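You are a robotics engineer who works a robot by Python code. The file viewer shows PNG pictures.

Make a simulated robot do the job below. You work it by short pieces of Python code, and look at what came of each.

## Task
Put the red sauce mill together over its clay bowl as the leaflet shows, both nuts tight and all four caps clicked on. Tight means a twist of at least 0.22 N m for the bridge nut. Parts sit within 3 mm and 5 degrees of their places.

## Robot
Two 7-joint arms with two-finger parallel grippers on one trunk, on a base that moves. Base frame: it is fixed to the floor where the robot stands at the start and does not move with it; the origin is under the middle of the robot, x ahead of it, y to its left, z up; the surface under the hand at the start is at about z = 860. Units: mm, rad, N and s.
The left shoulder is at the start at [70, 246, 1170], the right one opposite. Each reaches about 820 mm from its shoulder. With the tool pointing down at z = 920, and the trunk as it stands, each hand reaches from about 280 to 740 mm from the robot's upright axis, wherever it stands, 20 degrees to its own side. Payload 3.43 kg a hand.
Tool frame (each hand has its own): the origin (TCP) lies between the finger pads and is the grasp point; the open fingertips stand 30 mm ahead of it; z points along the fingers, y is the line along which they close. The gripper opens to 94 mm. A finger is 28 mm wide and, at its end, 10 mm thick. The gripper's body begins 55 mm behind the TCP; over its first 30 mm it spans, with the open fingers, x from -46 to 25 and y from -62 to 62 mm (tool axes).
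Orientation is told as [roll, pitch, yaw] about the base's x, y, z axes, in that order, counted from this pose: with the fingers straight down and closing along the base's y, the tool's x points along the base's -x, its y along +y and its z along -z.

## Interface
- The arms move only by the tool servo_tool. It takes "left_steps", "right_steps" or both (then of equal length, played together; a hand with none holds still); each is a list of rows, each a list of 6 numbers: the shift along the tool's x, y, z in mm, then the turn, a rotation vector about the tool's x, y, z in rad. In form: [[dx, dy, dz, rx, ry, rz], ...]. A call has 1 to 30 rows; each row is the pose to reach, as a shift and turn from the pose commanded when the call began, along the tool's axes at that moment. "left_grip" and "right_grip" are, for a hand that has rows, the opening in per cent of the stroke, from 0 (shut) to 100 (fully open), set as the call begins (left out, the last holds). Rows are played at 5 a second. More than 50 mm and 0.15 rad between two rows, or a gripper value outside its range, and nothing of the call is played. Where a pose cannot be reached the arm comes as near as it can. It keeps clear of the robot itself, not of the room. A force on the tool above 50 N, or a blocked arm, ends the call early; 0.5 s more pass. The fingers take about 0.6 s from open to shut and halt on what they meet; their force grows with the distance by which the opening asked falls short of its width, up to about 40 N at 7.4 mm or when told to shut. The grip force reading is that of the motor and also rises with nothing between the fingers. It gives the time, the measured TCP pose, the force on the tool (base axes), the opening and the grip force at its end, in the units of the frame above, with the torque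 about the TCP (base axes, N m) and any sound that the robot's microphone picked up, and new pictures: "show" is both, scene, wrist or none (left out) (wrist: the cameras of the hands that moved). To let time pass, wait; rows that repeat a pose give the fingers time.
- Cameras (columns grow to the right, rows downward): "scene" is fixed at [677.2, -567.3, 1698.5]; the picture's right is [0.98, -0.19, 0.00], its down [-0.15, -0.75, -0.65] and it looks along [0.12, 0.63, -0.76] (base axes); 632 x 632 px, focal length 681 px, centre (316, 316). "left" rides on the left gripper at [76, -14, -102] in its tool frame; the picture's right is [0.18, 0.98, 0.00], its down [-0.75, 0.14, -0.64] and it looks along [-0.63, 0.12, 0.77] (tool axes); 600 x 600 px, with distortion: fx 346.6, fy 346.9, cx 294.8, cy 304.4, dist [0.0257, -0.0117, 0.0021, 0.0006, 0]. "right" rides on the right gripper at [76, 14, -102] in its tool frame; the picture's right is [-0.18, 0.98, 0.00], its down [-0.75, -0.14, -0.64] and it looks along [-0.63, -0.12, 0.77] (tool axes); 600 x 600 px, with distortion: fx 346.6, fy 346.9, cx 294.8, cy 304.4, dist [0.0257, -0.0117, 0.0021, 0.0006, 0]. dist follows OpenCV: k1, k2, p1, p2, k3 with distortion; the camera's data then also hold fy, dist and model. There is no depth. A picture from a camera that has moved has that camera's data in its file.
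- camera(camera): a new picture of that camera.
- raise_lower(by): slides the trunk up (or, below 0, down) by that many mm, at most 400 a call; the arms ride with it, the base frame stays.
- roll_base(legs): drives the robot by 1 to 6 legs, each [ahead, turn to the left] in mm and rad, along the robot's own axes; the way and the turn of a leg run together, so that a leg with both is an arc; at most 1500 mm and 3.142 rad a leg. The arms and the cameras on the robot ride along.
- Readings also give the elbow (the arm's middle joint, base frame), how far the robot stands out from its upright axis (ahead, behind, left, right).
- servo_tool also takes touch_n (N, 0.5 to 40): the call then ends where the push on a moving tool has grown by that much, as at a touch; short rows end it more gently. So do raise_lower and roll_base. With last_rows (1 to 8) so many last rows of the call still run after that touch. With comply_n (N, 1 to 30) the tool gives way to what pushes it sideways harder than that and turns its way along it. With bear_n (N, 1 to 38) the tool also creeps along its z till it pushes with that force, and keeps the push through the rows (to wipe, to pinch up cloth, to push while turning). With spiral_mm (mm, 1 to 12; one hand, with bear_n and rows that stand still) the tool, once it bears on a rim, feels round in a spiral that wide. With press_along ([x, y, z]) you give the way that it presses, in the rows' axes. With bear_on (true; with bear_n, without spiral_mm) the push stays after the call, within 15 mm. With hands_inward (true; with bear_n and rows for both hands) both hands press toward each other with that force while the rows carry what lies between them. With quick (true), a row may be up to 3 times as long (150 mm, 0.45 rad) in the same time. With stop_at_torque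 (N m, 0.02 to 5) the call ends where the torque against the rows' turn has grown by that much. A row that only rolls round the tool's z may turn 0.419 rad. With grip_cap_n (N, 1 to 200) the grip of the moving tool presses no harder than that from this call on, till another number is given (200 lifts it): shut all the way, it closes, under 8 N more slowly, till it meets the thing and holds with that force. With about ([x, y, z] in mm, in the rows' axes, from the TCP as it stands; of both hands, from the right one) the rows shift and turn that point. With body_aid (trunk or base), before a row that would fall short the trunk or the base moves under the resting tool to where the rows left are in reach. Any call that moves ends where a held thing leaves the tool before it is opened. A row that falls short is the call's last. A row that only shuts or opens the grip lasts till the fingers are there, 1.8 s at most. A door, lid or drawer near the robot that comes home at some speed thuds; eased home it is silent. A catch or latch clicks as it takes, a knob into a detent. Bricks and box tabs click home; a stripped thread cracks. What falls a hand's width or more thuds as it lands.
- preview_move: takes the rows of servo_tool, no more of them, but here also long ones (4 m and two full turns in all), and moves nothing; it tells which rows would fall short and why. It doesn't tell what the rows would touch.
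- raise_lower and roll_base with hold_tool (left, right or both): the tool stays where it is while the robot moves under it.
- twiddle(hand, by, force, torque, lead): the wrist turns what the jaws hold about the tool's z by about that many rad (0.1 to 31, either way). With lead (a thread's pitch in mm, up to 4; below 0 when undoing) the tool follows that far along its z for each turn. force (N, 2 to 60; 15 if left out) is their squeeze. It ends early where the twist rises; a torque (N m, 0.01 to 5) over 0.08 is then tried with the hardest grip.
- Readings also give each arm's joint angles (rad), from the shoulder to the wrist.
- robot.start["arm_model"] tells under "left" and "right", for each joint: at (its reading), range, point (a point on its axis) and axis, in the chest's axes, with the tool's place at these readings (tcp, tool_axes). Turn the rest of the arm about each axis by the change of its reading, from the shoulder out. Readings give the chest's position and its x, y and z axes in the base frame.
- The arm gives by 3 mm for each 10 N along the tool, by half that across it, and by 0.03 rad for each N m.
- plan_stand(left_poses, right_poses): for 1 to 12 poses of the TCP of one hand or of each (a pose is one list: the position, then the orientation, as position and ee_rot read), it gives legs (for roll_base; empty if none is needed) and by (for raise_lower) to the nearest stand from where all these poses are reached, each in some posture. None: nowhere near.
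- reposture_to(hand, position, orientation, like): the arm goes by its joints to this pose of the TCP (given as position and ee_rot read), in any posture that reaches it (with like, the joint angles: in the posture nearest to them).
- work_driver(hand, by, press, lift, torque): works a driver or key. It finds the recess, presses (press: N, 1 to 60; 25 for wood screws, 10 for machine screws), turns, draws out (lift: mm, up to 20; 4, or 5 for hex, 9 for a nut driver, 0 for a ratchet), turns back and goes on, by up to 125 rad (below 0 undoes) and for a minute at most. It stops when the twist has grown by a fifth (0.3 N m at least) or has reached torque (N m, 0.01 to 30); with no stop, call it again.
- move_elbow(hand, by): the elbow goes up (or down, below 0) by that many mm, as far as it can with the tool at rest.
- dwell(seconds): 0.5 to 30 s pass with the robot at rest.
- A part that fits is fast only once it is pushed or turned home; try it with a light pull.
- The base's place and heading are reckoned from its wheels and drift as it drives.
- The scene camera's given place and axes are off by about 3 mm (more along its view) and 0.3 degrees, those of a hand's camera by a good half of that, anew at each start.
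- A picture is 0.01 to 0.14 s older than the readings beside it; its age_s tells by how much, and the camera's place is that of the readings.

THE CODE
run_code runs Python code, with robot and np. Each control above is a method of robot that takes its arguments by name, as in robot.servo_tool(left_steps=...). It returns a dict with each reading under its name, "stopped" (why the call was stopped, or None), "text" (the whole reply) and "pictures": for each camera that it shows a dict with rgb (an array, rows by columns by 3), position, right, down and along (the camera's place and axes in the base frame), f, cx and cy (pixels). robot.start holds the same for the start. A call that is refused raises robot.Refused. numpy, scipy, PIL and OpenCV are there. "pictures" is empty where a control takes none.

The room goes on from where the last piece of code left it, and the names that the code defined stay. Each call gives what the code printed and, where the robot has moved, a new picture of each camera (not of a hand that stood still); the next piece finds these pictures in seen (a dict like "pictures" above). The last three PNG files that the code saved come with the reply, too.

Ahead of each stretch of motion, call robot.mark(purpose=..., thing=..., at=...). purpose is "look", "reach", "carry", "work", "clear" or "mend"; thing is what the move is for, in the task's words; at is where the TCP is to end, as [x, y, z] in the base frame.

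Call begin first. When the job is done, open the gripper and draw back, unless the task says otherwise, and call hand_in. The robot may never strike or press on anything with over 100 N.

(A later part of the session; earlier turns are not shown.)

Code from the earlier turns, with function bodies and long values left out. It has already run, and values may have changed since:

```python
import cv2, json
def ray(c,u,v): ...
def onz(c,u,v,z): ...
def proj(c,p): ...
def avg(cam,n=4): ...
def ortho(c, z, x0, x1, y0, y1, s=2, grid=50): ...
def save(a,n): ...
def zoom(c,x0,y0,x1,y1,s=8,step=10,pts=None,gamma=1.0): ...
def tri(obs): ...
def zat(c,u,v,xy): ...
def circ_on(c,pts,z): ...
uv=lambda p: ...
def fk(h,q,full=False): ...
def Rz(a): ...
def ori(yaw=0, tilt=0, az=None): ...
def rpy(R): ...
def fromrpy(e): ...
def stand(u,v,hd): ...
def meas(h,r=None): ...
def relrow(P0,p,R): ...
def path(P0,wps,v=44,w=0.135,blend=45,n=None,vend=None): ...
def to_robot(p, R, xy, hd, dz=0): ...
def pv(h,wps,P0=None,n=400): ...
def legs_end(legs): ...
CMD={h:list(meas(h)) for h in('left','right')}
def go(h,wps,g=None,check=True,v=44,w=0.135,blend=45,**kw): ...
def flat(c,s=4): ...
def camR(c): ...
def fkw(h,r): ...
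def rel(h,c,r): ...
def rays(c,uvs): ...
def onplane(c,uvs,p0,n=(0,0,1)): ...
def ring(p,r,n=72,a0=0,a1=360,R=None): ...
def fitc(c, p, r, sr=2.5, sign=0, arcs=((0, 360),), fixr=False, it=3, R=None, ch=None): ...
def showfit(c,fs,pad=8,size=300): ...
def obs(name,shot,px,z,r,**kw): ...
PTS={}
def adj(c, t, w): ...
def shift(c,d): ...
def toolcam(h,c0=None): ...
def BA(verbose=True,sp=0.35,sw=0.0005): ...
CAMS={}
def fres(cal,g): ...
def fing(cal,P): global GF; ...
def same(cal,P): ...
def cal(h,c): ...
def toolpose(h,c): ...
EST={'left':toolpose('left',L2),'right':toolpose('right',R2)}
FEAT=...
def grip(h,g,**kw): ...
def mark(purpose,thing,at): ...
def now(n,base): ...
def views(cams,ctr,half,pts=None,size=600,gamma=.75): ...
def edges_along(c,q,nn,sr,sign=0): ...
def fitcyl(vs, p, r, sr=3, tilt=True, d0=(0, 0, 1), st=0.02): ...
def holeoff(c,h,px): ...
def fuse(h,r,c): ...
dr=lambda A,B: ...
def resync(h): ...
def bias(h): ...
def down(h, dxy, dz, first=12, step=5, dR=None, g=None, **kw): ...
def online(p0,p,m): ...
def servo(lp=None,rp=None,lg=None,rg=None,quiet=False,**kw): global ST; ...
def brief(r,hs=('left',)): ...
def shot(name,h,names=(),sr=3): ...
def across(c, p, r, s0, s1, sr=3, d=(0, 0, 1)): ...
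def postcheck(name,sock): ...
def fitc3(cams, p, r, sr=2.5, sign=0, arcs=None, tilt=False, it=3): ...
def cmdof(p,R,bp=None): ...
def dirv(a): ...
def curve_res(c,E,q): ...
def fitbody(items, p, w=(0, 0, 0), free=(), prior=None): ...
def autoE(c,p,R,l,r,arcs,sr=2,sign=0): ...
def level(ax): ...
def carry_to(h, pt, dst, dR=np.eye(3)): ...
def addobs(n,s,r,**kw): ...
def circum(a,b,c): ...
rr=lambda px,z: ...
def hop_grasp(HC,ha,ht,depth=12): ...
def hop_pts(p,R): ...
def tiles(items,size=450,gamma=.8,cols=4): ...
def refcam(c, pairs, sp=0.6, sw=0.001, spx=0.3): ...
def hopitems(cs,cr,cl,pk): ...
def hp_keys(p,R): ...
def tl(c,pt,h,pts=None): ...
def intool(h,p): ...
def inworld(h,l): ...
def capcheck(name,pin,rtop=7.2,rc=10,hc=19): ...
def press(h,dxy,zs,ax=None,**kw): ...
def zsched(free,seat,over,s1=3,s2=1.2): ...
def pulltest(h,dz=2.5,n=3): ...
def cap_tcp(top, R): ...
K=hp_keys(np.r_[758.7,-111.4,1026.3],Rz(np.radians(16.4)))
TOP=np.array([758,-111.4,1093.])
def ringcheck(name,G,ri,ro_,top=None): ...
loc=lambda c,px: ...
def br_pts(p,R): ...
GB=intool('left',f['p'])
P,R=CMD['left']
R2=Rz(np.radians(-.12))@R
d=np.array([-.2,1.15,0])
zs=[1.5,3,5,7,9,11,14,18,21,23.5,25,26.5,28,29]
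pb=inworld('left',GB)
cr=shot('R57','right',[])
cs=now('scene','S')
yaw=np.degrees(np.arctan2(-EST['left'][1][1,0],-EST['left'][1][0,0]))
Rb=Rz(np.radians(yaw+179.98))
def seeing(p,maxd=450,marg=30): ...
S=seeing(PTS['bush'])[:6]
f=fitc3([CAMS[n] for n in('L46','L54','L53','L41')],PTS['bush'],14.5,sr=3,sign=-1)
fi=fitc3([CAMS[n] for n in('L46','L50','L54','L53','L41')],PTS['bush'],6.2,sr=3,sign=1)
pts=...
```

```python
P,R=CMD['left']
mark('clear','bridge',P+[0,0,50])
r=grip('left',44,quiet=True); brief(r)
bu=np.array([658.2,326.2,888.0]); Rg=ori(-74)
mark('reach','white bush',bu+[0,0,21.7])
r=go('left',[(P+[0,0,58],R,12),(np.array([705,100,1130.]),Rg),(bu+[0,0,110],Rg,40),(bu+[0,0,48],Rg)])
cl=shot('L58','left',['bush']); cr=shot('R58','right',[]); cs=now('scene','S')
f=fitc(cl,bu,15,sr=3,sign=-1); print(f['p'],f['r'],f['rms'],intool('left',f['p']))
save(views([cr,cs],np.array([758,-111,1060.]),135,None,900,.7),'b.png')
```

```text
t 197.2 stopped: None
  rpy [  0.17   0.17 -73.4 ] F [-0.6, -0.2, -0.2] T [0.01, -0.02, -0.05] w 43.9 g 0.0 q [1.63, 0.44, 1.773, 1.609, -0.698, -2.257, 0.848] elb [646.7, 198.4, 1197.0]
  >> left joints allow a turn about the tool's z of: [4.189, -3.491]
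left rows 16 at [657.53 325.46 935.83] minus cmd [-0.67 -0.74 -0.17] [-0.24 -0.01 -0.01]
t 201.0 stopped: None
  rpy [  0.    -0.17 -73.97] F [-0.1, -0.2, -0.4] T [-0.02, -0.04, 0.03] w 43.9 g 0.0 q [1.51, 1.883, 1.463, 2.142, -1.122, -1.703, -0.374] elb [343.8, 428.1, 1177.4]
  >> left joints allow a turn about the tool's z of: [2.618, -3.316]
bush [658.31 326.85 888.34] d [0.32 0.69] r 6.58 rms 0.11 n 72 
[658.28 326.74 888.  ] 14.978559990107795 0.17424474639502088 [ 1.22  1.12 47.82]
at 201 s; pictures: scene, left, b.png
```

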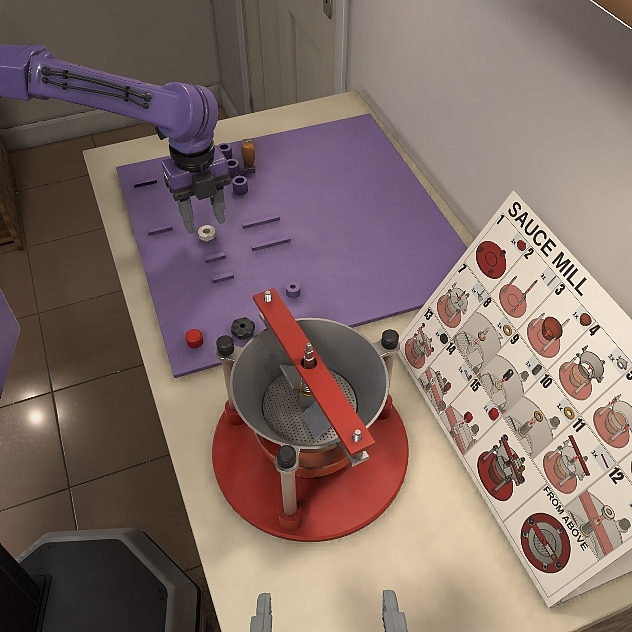

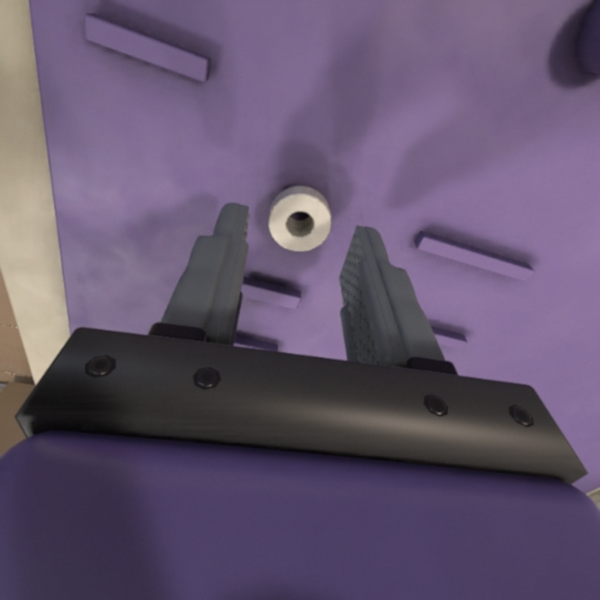

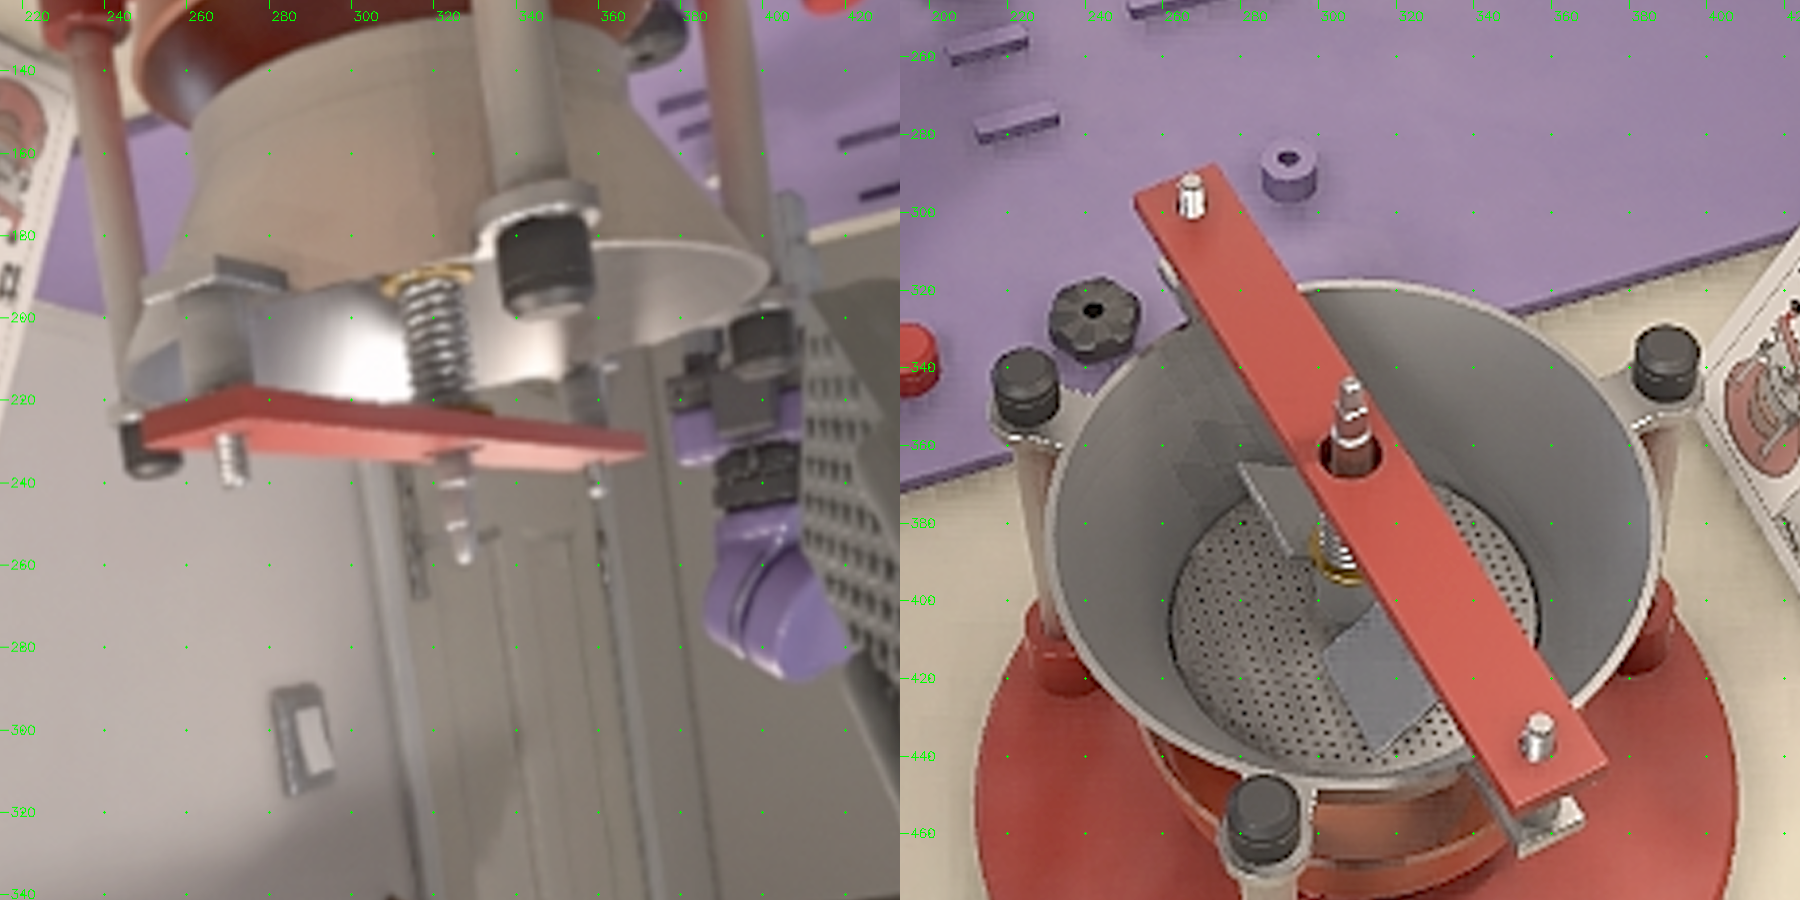

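```python
bu=f['p'].copy(); d=bu[:2]-EST['left'][0][:2]
r=down('left',d,EST['left'][0][2]-909.8,first=16,step=8)
r=grip('left',0)
cl=shot('L59','left',[])
f=fitc(cl,bu,6.5,sr=3,sign=1); fo=fitc(cl,bu,15,sr=3,sign=-1,arcs=((75,135),(255,315)),fixr=True); print(f['p'],f['r'],f['rms'],intool('left',f['p']),intool('left',fo['p']))
save(views([cl],bu,28,np.vstack([ring(f['p'],6.5,24),ring(f['p'],15,36)]),800,.8),'a.png')
```

```text
left rows 4 at [659.5  327.83 909.29] minus cmd [ 0.55  0.35 -0.68] [-0.22  0.05  0.  ]
t 202.1 stopped: None
  rpy [ -0.11  -0.17 -73.97] F [0.2, 1.4, -0.1] T [0.03, 0.02, 0.0] w 43.9 g 0.0 q [1.496, 1.862, 1.398, 2.114, -1.197, -1.611, -0.412] elb [348.0, 429.0, 1175.7]
  >> left joints allow a turn about the tool's z of: [2.618, -3.491]
left rows 1 at [659.47 327.88 909.09] minus cmd [ 0.52  0.4  -0.88] [-0.21 -0.01  0.01]
t 202.9 stopped: None
  rpy [  0.    -0.17 -73.97] F [-0.2, -0.9, -0.5] T [0.0, 0.02, 0.01] w 28.6 g 39.4 q [1.496, 1.862, 1.396, 2.114, -1.199, -1.609, -0.412] elb [348.0, 429.0, 1175.7]
  >> left joints allow a turn about the tool's z of: [2.618, -3.491]
[659.32 327.38 888.  ] 6.736168794833213 0.22842504990111234 [-0.37 -0.27 21.09] [ 0.08 -0.38 21.09]
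at 203 s; pictures: scene, left, a.png
```

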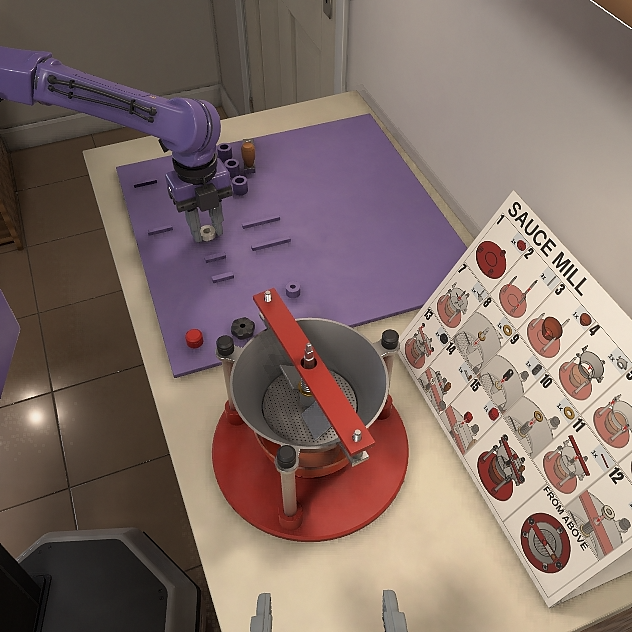

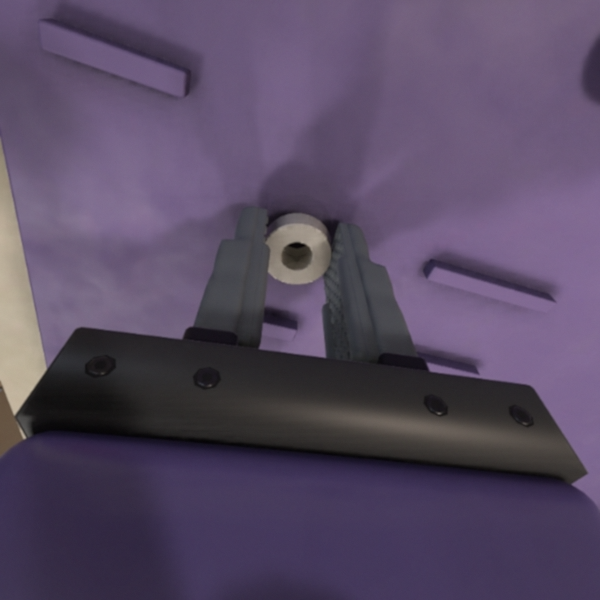

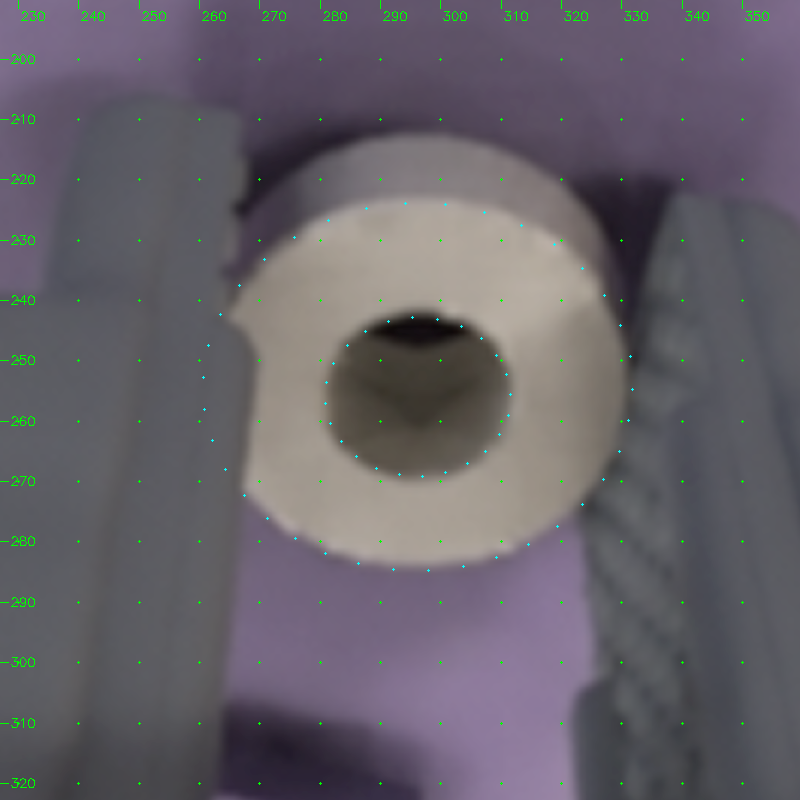

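```python
GW=np.array([-0.1,-0.3,21.1]); Rg=ori(-74)
SH=np.array([758.4,-111.0,1093.])
tg=SH+[0,0,46]-Rg@GW*[1,1,0]-np.array([-.9,0,.5])
mark('carry','white bush',[SH[0],SH[1],1092])
P,R=CMD['left']
r=go('left',[(P+[0,0,90],R,40),(np.array([705,100,1140.]),Rg),(tg+[0,0,8],Rg,10),(tg,Rg)])
cl=shot('L60','left',[]); cr=shot('R60','right',[]); cs=now('scene','S')
w=inworld('left',GW); print('bush top',w)
f=fitc(cl,w,6.6,sr=3,sign=1); print(intool('left',f['p']),f['r'])
pts=np.vstack([ring(w,6.6,16),ring(w,15,24),ring(w-[0,0,17.7],9,24),ring(SH,2.5,12),ring(SH-[0,0,23],6,16),ring([758.7,-111.4,1061],9.5,24)])
save(np.vstack([views([cl,cr,cs],SH+[0,0,-3],40,p_,620,.7) for p_ in(pts,None)]),'a.png')
```

```text
left rows 15 at [ 758.36 -111.41 1137.69] minus cmd [-1.2  -0.59 -0.81] [-0.23 -0.04  0.01]
t 206.4 stopped: None
  rpy [  0.    -0.17 -73.97] F [0.3, 0.7, 0.6] T [-0.02, -0.02, -0.02] w 28.6 g 40.2 q [1.733, 0.415, 1.798, 1.545, -0.539, -2.365, 0.901] elb [647.2, 188.0, 1227.7]
  >> left joints allow a turn about the tool's z of: [4.189, -3.316]
bush top [ 758.11 -111.67 1116.59]
[ 0.12 -0.13 21.1 ] 6.655342037382198
at 206 s; pictures: scene, left, a.png
```

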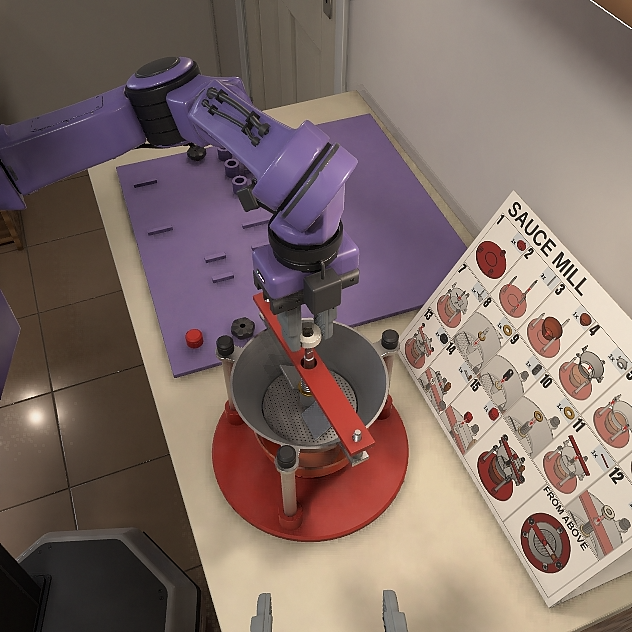

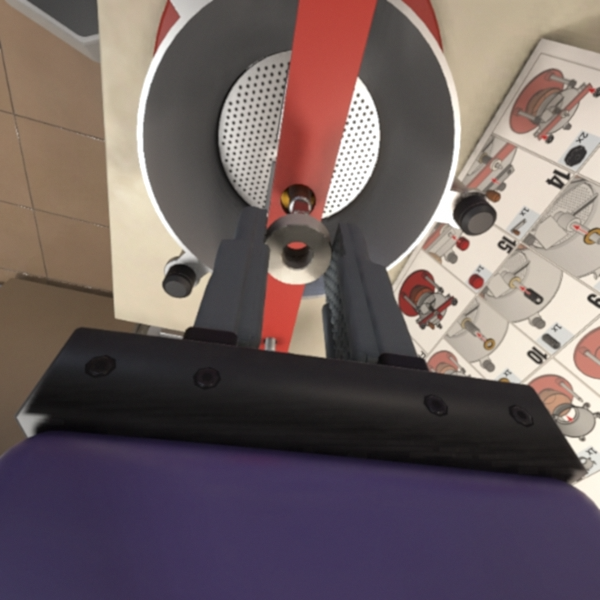

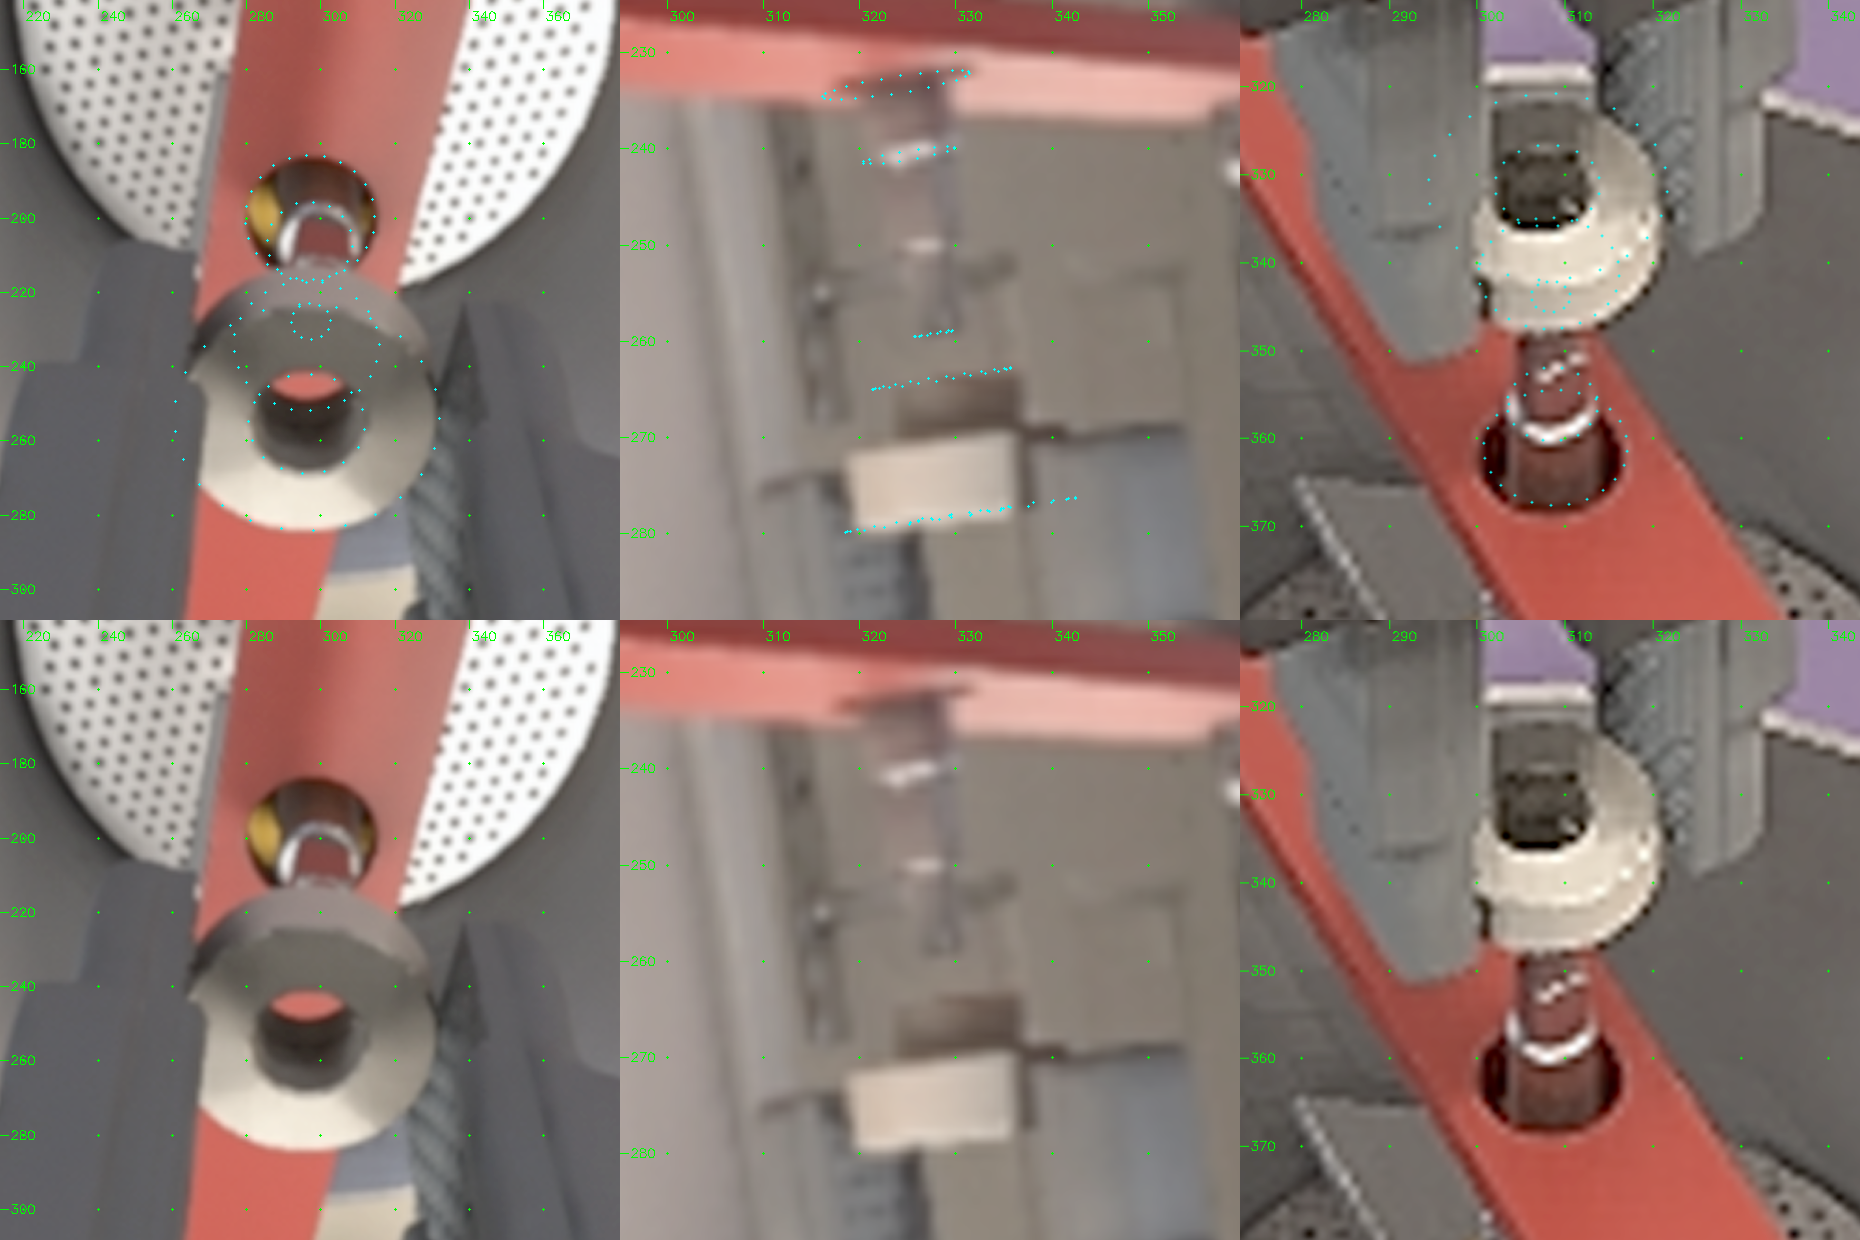

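```python
fh=fitc(cl,[758.7,-111.4,1061],9.5,sr=2.5,sign=1,arcs=((20,195),)); print('hole',fh['p'],fh['r'],fh['rms'])
zs=[4,9,14,19,24,27,30,33,36,38,40,42,44,45.5,47,48.5]
r=press('left',[.7,.3],zs,touch_n=6)
w=inworld('left',GW); print('bush top',w)
cl=shot('L61','left',[]); cr=shot('R61','right',[]); cs=now('scene','S')
save(views([cl,cr,cs],np.array([758.5,-111.3,1068]),40,None,620,.7),'a.png')
```

```text
hole [ 759.17 -111.55 1061.  ] 9.648481953463069 0.09339497658485625
left rows 16 at [ 759.9  -110.35 1098.93] minus cmd [-0.36  0.17  0.  ] [-0.2   0.    0.02]
t 209.7 stopped: stopped in row 14 (left hand): the force on the tool changed by as much as was asked; the commanded pose now lies on the row's line, as far along as the tool got
  rpy [  0.    -0.17 -73.97] F [0.7, 0.6, 1.0] T [-0.01, -0.01, 0.01] w 28.6 g 40.3 q [1.642, 0.433, 1.803, 1.588, -0.651, -2.309, 0.867] elb [648.1, 192.6, 1198.7]
  >> left joints allow a turn about the tool's z of: [4.189, -3.491]
bush top [ 759.64 -110.61 1077.83]
at 210 s; pictures: scene, left, a.png
```

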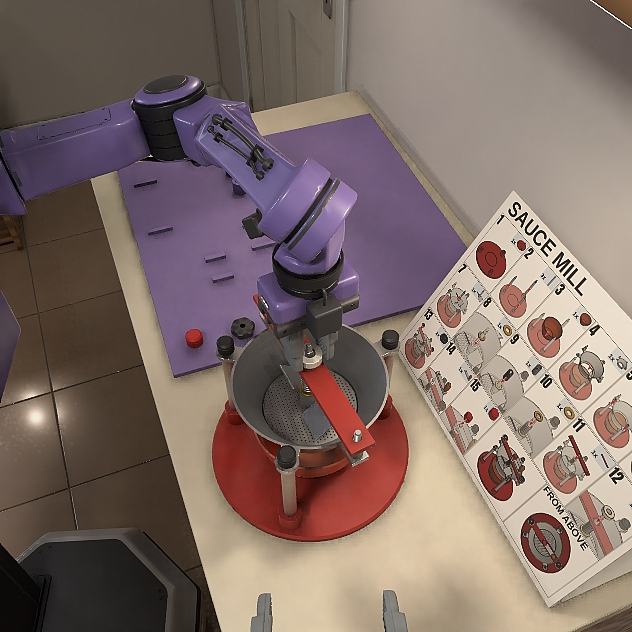

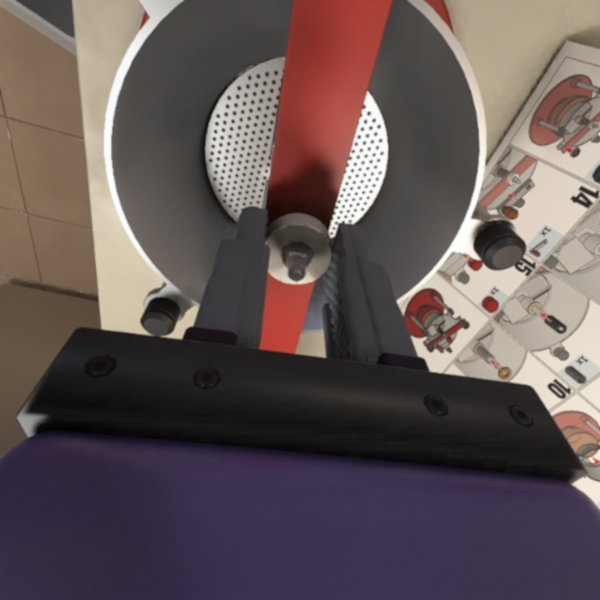

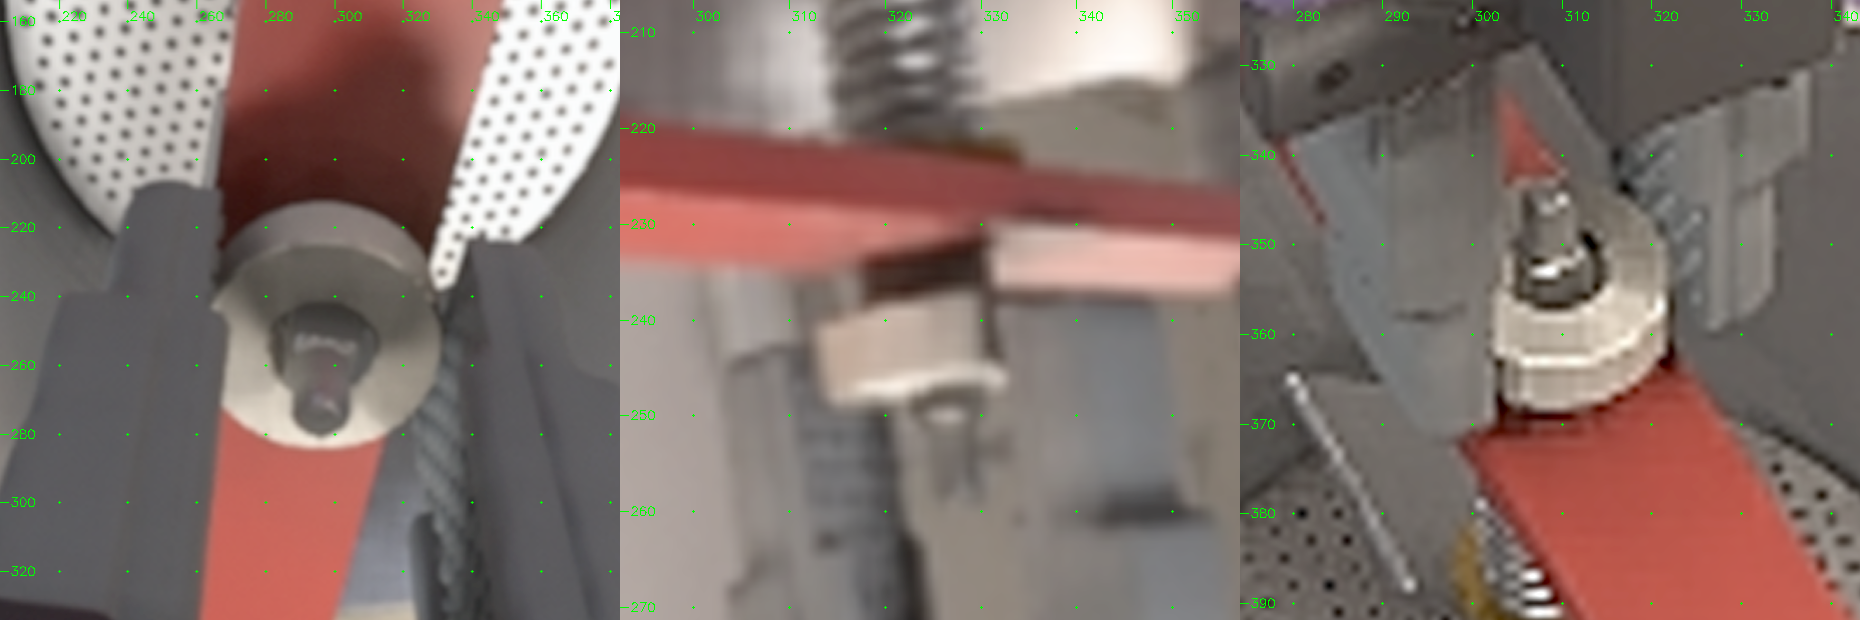

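```python
P,R=CMD['left']; d=np.array([-.65,-1.15,0])
r=servo(lp=[(P+d-[0,0,z],R) for z in[-.8,-.3,1,2.5,4,5.5,7,8.5,10,11]],touch_n=6)
w=inworld('left',GW); print('bush top',w)
cl=shot('L62','left',[]); cr=shot('R62','right',[]); cs=now('scene','S')
save(views([cl,cr,cs],np.array([758.5,-111.3,1068]),40,None,620,.7),'a.png')
```

```text
left rows 10 at [ 757.16 -111.84 1091.67] minus cmd [-2.45 -0.17  0.  ] [-0.25  0.03  0.02]
t 212.4 stopped: stopped in row 10 (left hand): the force on the tool changed by as much as was asked; the commanded pose now lies on the row's line, as far along as the tool got
  rpy [  0.    -0.17 -73.97] F [0.1, -0.3, 0.4] T [0.0, 0.0, -0.04] w 28.6 g 40.3 q [1.632, 0.435, 1.796, 1.599, -0.674, -2.286, 0.857] elb [651.1, 196.0, 1196.5]
  >> left joints allow a turn about the tool's z of: [4.189, -3.491]
bush top [ 756.89 -112.11 1070.57]
at 212 s; pictures: scene, left, a.png
```

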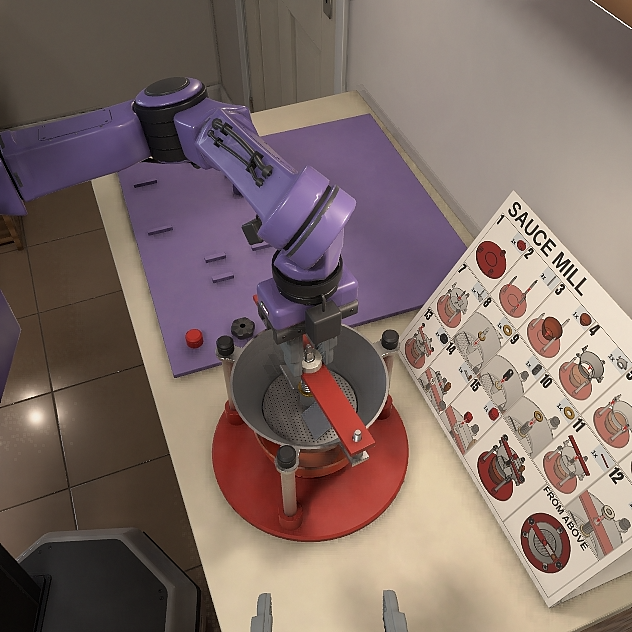

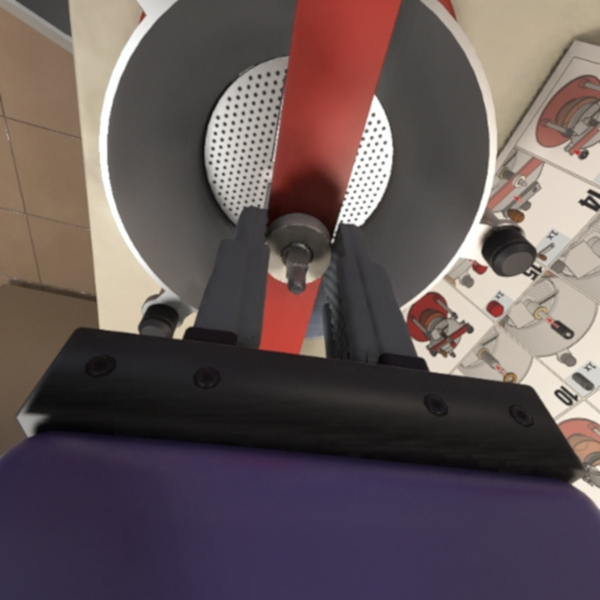

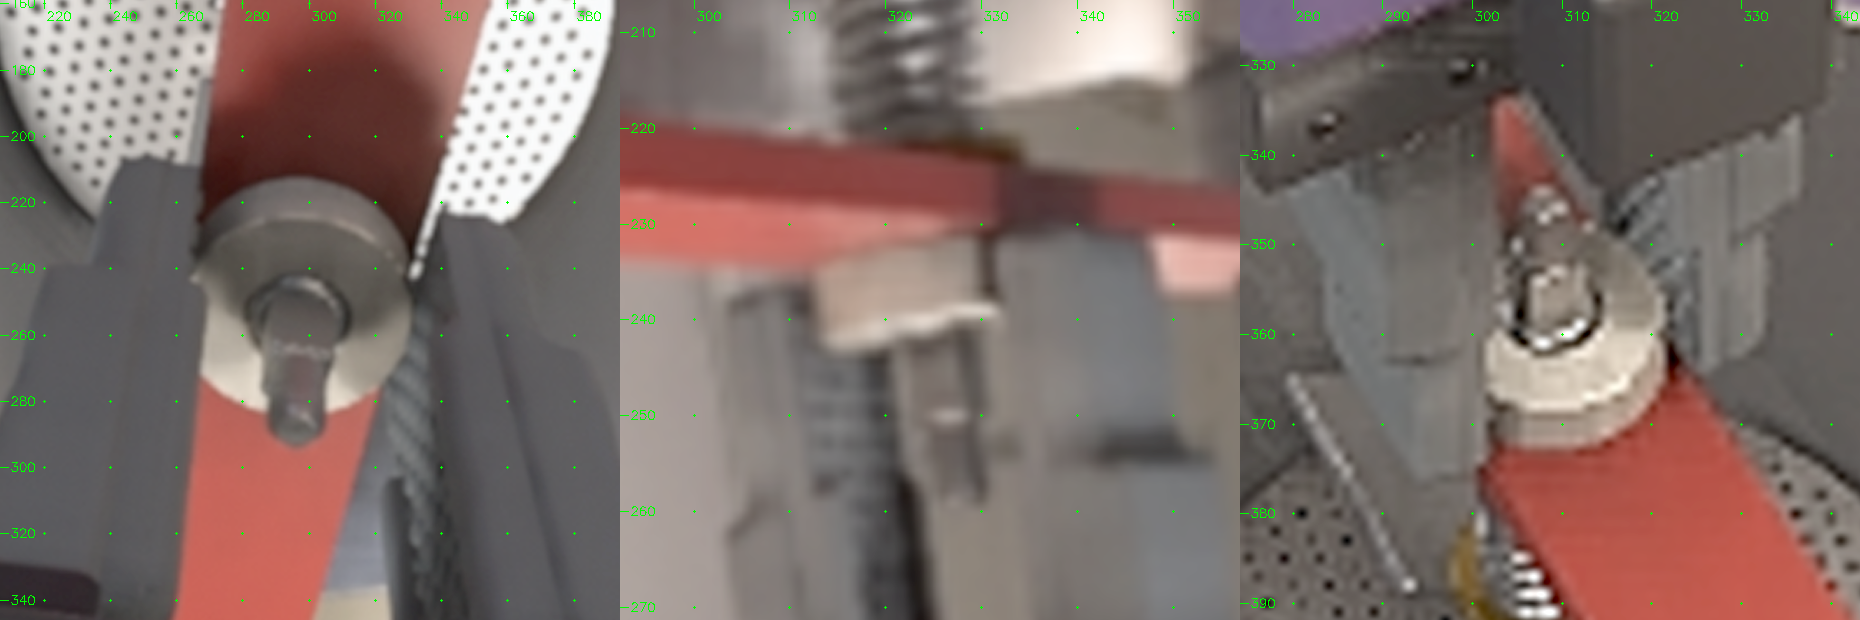

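```python
def topview(c,p,half=30,size=600,gamma=.6):
    s=np.linspace(-half,half,size); X,Y=np.meshgrid(s,-s)
    q=proj(c,np.stack([p[0]+X.ravel(),p[1]+Y.ravel(),np.full(X.size,p[2])],1)).reshape(size,size,2).astype(np.float32)
    z=cv2.remap(c['rgb'],q[...,0],q[...,1],cv2.INTER_CUBIC); z=np.ascontiguousarray((255*(z/255.)**gamma).astype(np.uint8))
    for a in range(-int(half//10)*10,int(half)+1,10):
        for b in range(-int(half//10)*10,int(half)+1,10): cv2.circle(z,(int((a+half)/2/half*(size-1)),int((b+half)/2/half*(size-1))),2,(0,255,0),-1)
    return z
save(np.vstack([np.hstack([topview(CAMS[n],PTS['nut2']) for n in('L7','L5','L3')]),np.hstack([topview(c,PTS['nut1']) for c in(CAMS['L8'],CAMS['L26'],cs)])]),'a.png')
save(np.vstack([views([CAMS[n] for n in('L7','L5','L3')],PTS['nut2']-[0,0,8],32,None,600,.55),views([CAMS['L8'],CAMS['R62'],cs],PTS['nut1']-[0,0,8],32,None,600,.55)]),'b.png')
```

```text
at 212 s; pictures: a.png, b.png
```

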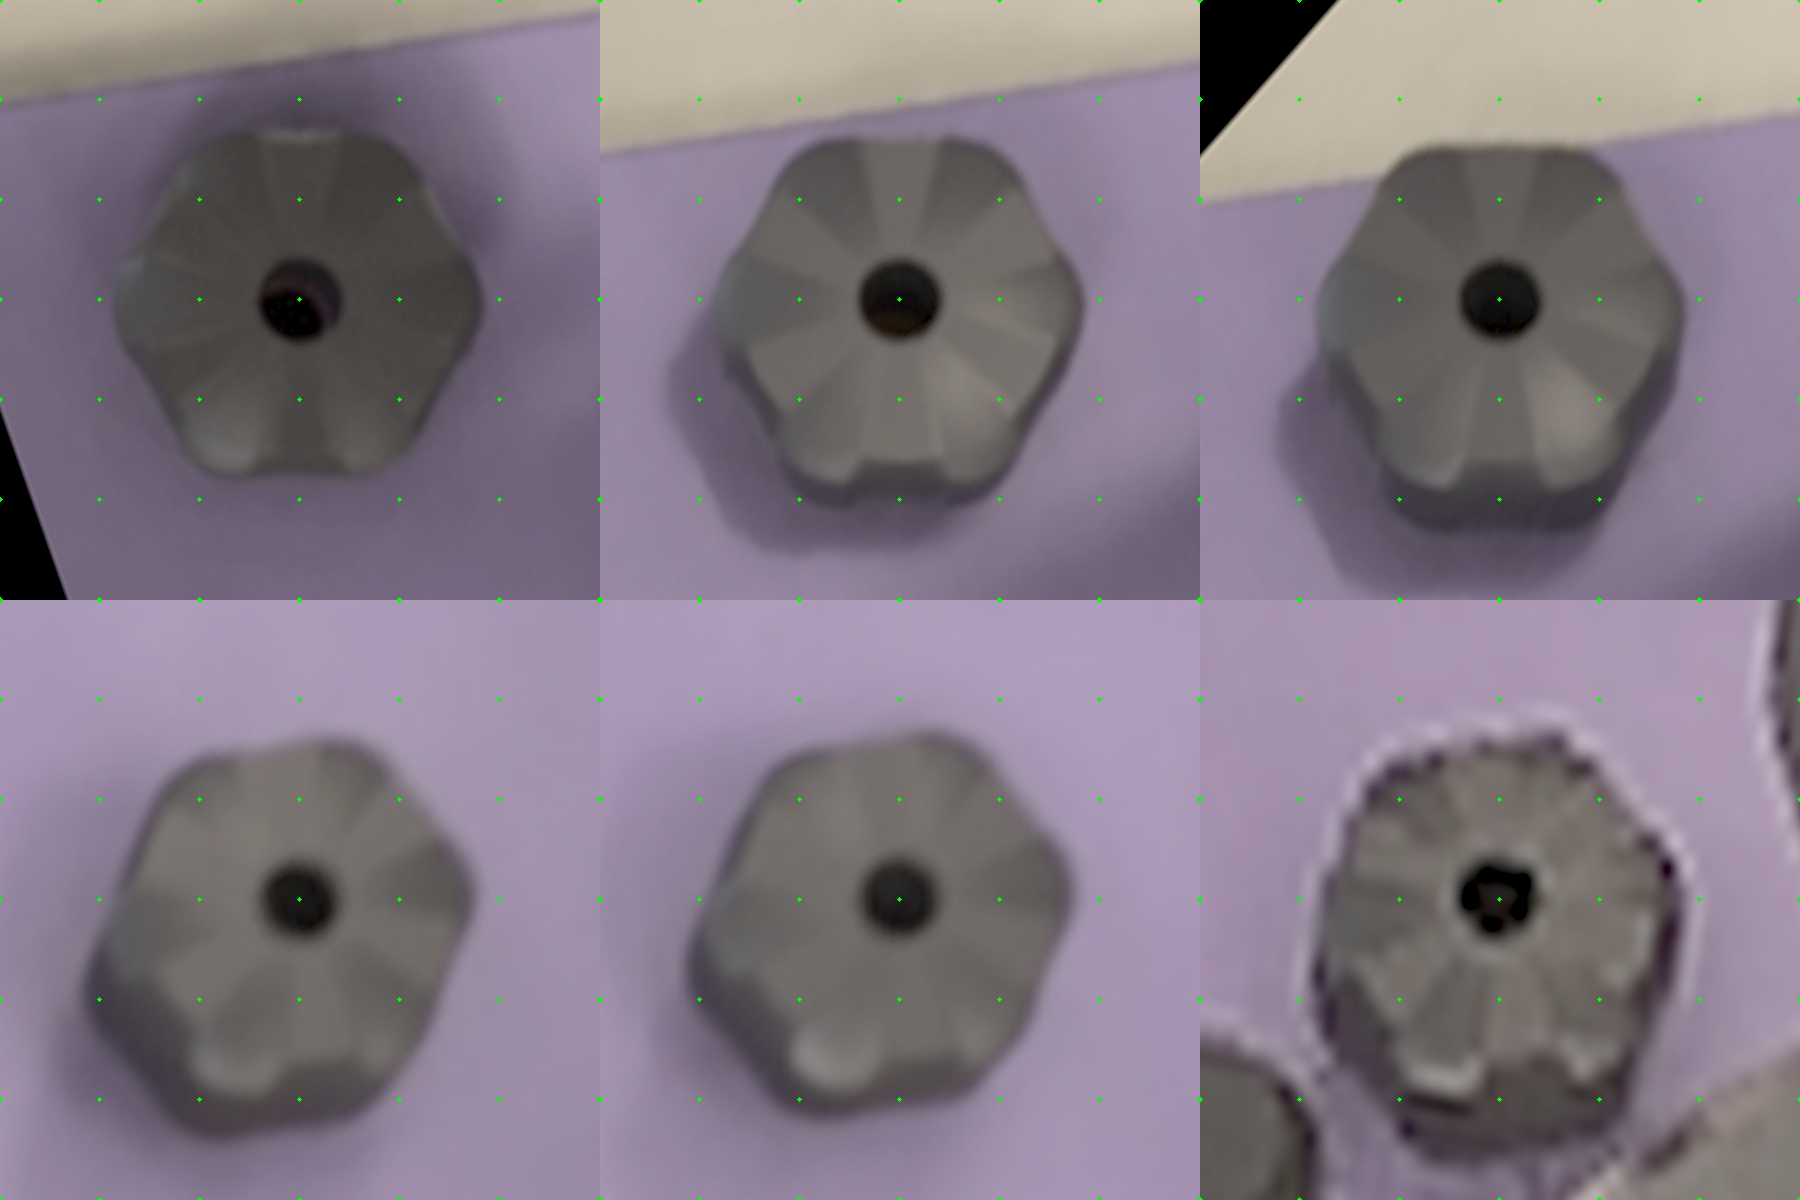

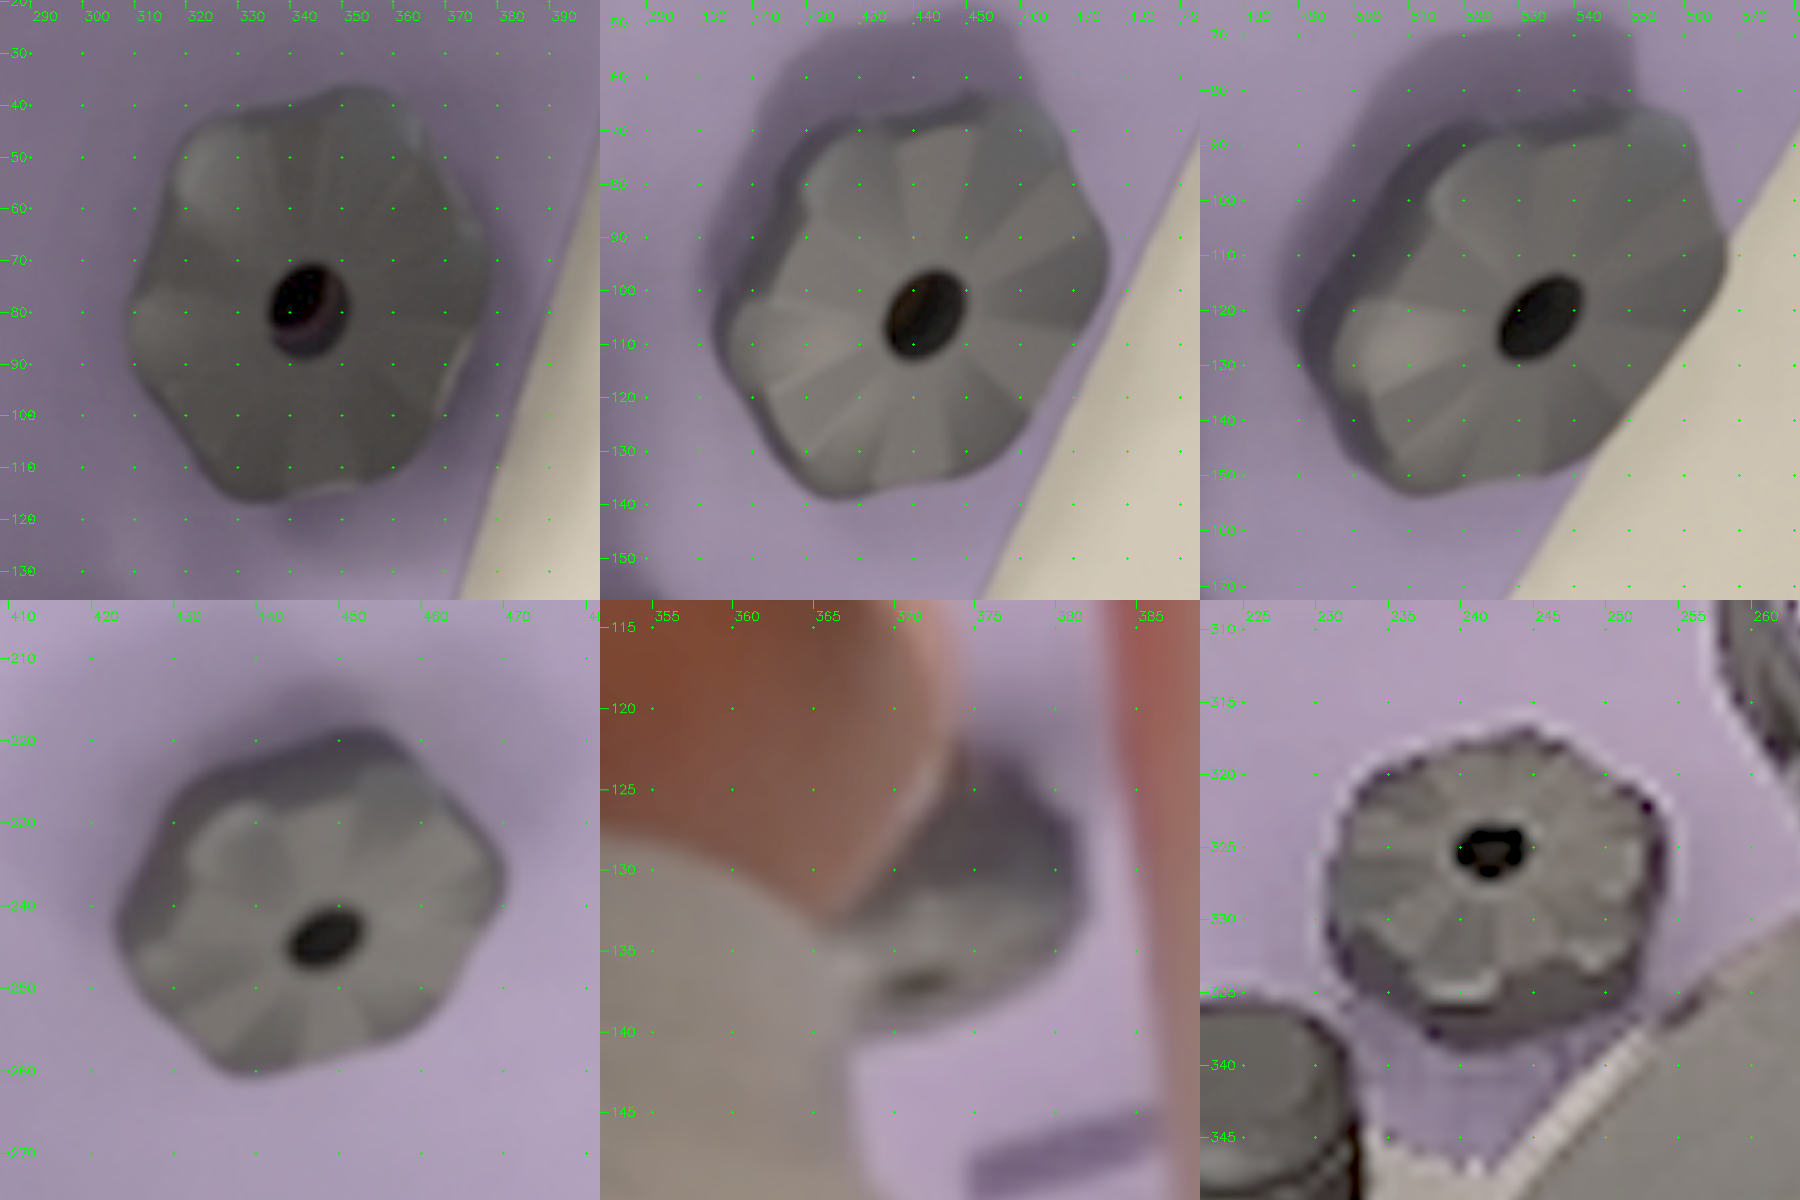

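```python
print([ (j['range']) for j in robot.start['arm_model']['left']['joints']] if 'joints' in robot.start['arm_model']['left'] else robot.start['arm_model']['left'])
P,R=CMD['left']
mark('clear','white bush',P+[0,0,45])
r=grip('left',48,quiet=True); brief(r)
n1=PTS['nut1'].copy(); Rg=ori(-53)
mark('reach','nut',n1+[0,0,17.5])
r=go('left',[(P+[0,0,50],R,12),(n1+[0,6,245],Rg,45),(n1+[0,0,110],Rg,30),(n1+[0,0,48],Rg)])
cl=shot('L63','left',['nut1']); cr=shot('R63','right',[]); cs=now('scene','S')
save(views([cr,cs],np.array([758,-111,1060.]),135,None,900,.7),'b.png')
save(np.hstack([topview(cl,PTS['nut1']),views([cl],PTS['nut1']-[0,0,8],32,None,600,.55)]),'a.png')
```

```text
{'at': [2.94123, -0.048, -0.39078, 1.74201, 0.54838, -1.46276, 0.00436], 'range': [[-1.15192, 2.96706], [-0.40143, 2.56563], [-2.56563, 2.56563], [0.03491, 2.51327], [-2.86234, 2.86234], [-2.86234, 2.86234], [-3.00197, 3.00197]], 'point': [[69.8, 177.0, 0.1], [69.8, 246.2, 0.1], [87.1, 242.0, 85.1], [154.3, 243.6, 278.6], [257.1, 285.1, 271.0], [453.3, 372.2, 195.9], [453.3, 372.3, 140.9]], 'axis': [[0.0, -1.0, -0.0001], [-0.98, 0.0, 0.1989], [-0.1987, 0.048, -0.9789], [-0.3645, 0.9235, 0.1193], [-0.8626, -0.3831, 0.3303], [-0.0038, -0.8662, 0.4997], [-0.0005, -0.0005, 1.0]], 'slides': [False, False, False, False, False, False, False], 'tcp': [453.4, 372.3, 5.9], 'tool_axes': [[-1.0, -0.0003, -0.0005], [-0.0003, 1.0, 0.0005], [0.0005, 0.0005, -1.0]]}
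t 213.0 stopped: None
  rpy [  0.    -0.17 -73.97] F [0.3, 0.4, -0.8] T [-0.03, 0.0, -0.01] w 48.8 g 0.1 q [1.632, 0.435, 1.796, 1.599, -0.675, -2.286, 0.857] elb [651.1, 196.0, 1196.5]
  >> left joints allow a turn about the tool's z of: [4.189, -3.491]
left rows 12 at [693.85  99.74 937.11] minus cmd [ 0.72  0.44 -1.19] [-0.16 -0.1  -0.11]
t 215.9 stopped: None
  rpy [  0.11  -0.17 -53.06] F [-0.5, 0.0, 0.2] T [0.0, 0.0, 0.01] w 48.8 g 0.0 q [1.349, 1.25, 1.653, 2.211, -1.131, -1.82, 0.747] elb [514.7, 385.5, 1152.9]
  >> left joints allow a turn about the tool's z of: [3.84, -2.269]
nut1 [693.97  99.83 890.3 ] d [0.84 0.53] r 4.11 rms 0.10 n 72
at 216 s; pictures: scene, left, b.png, a.png
```

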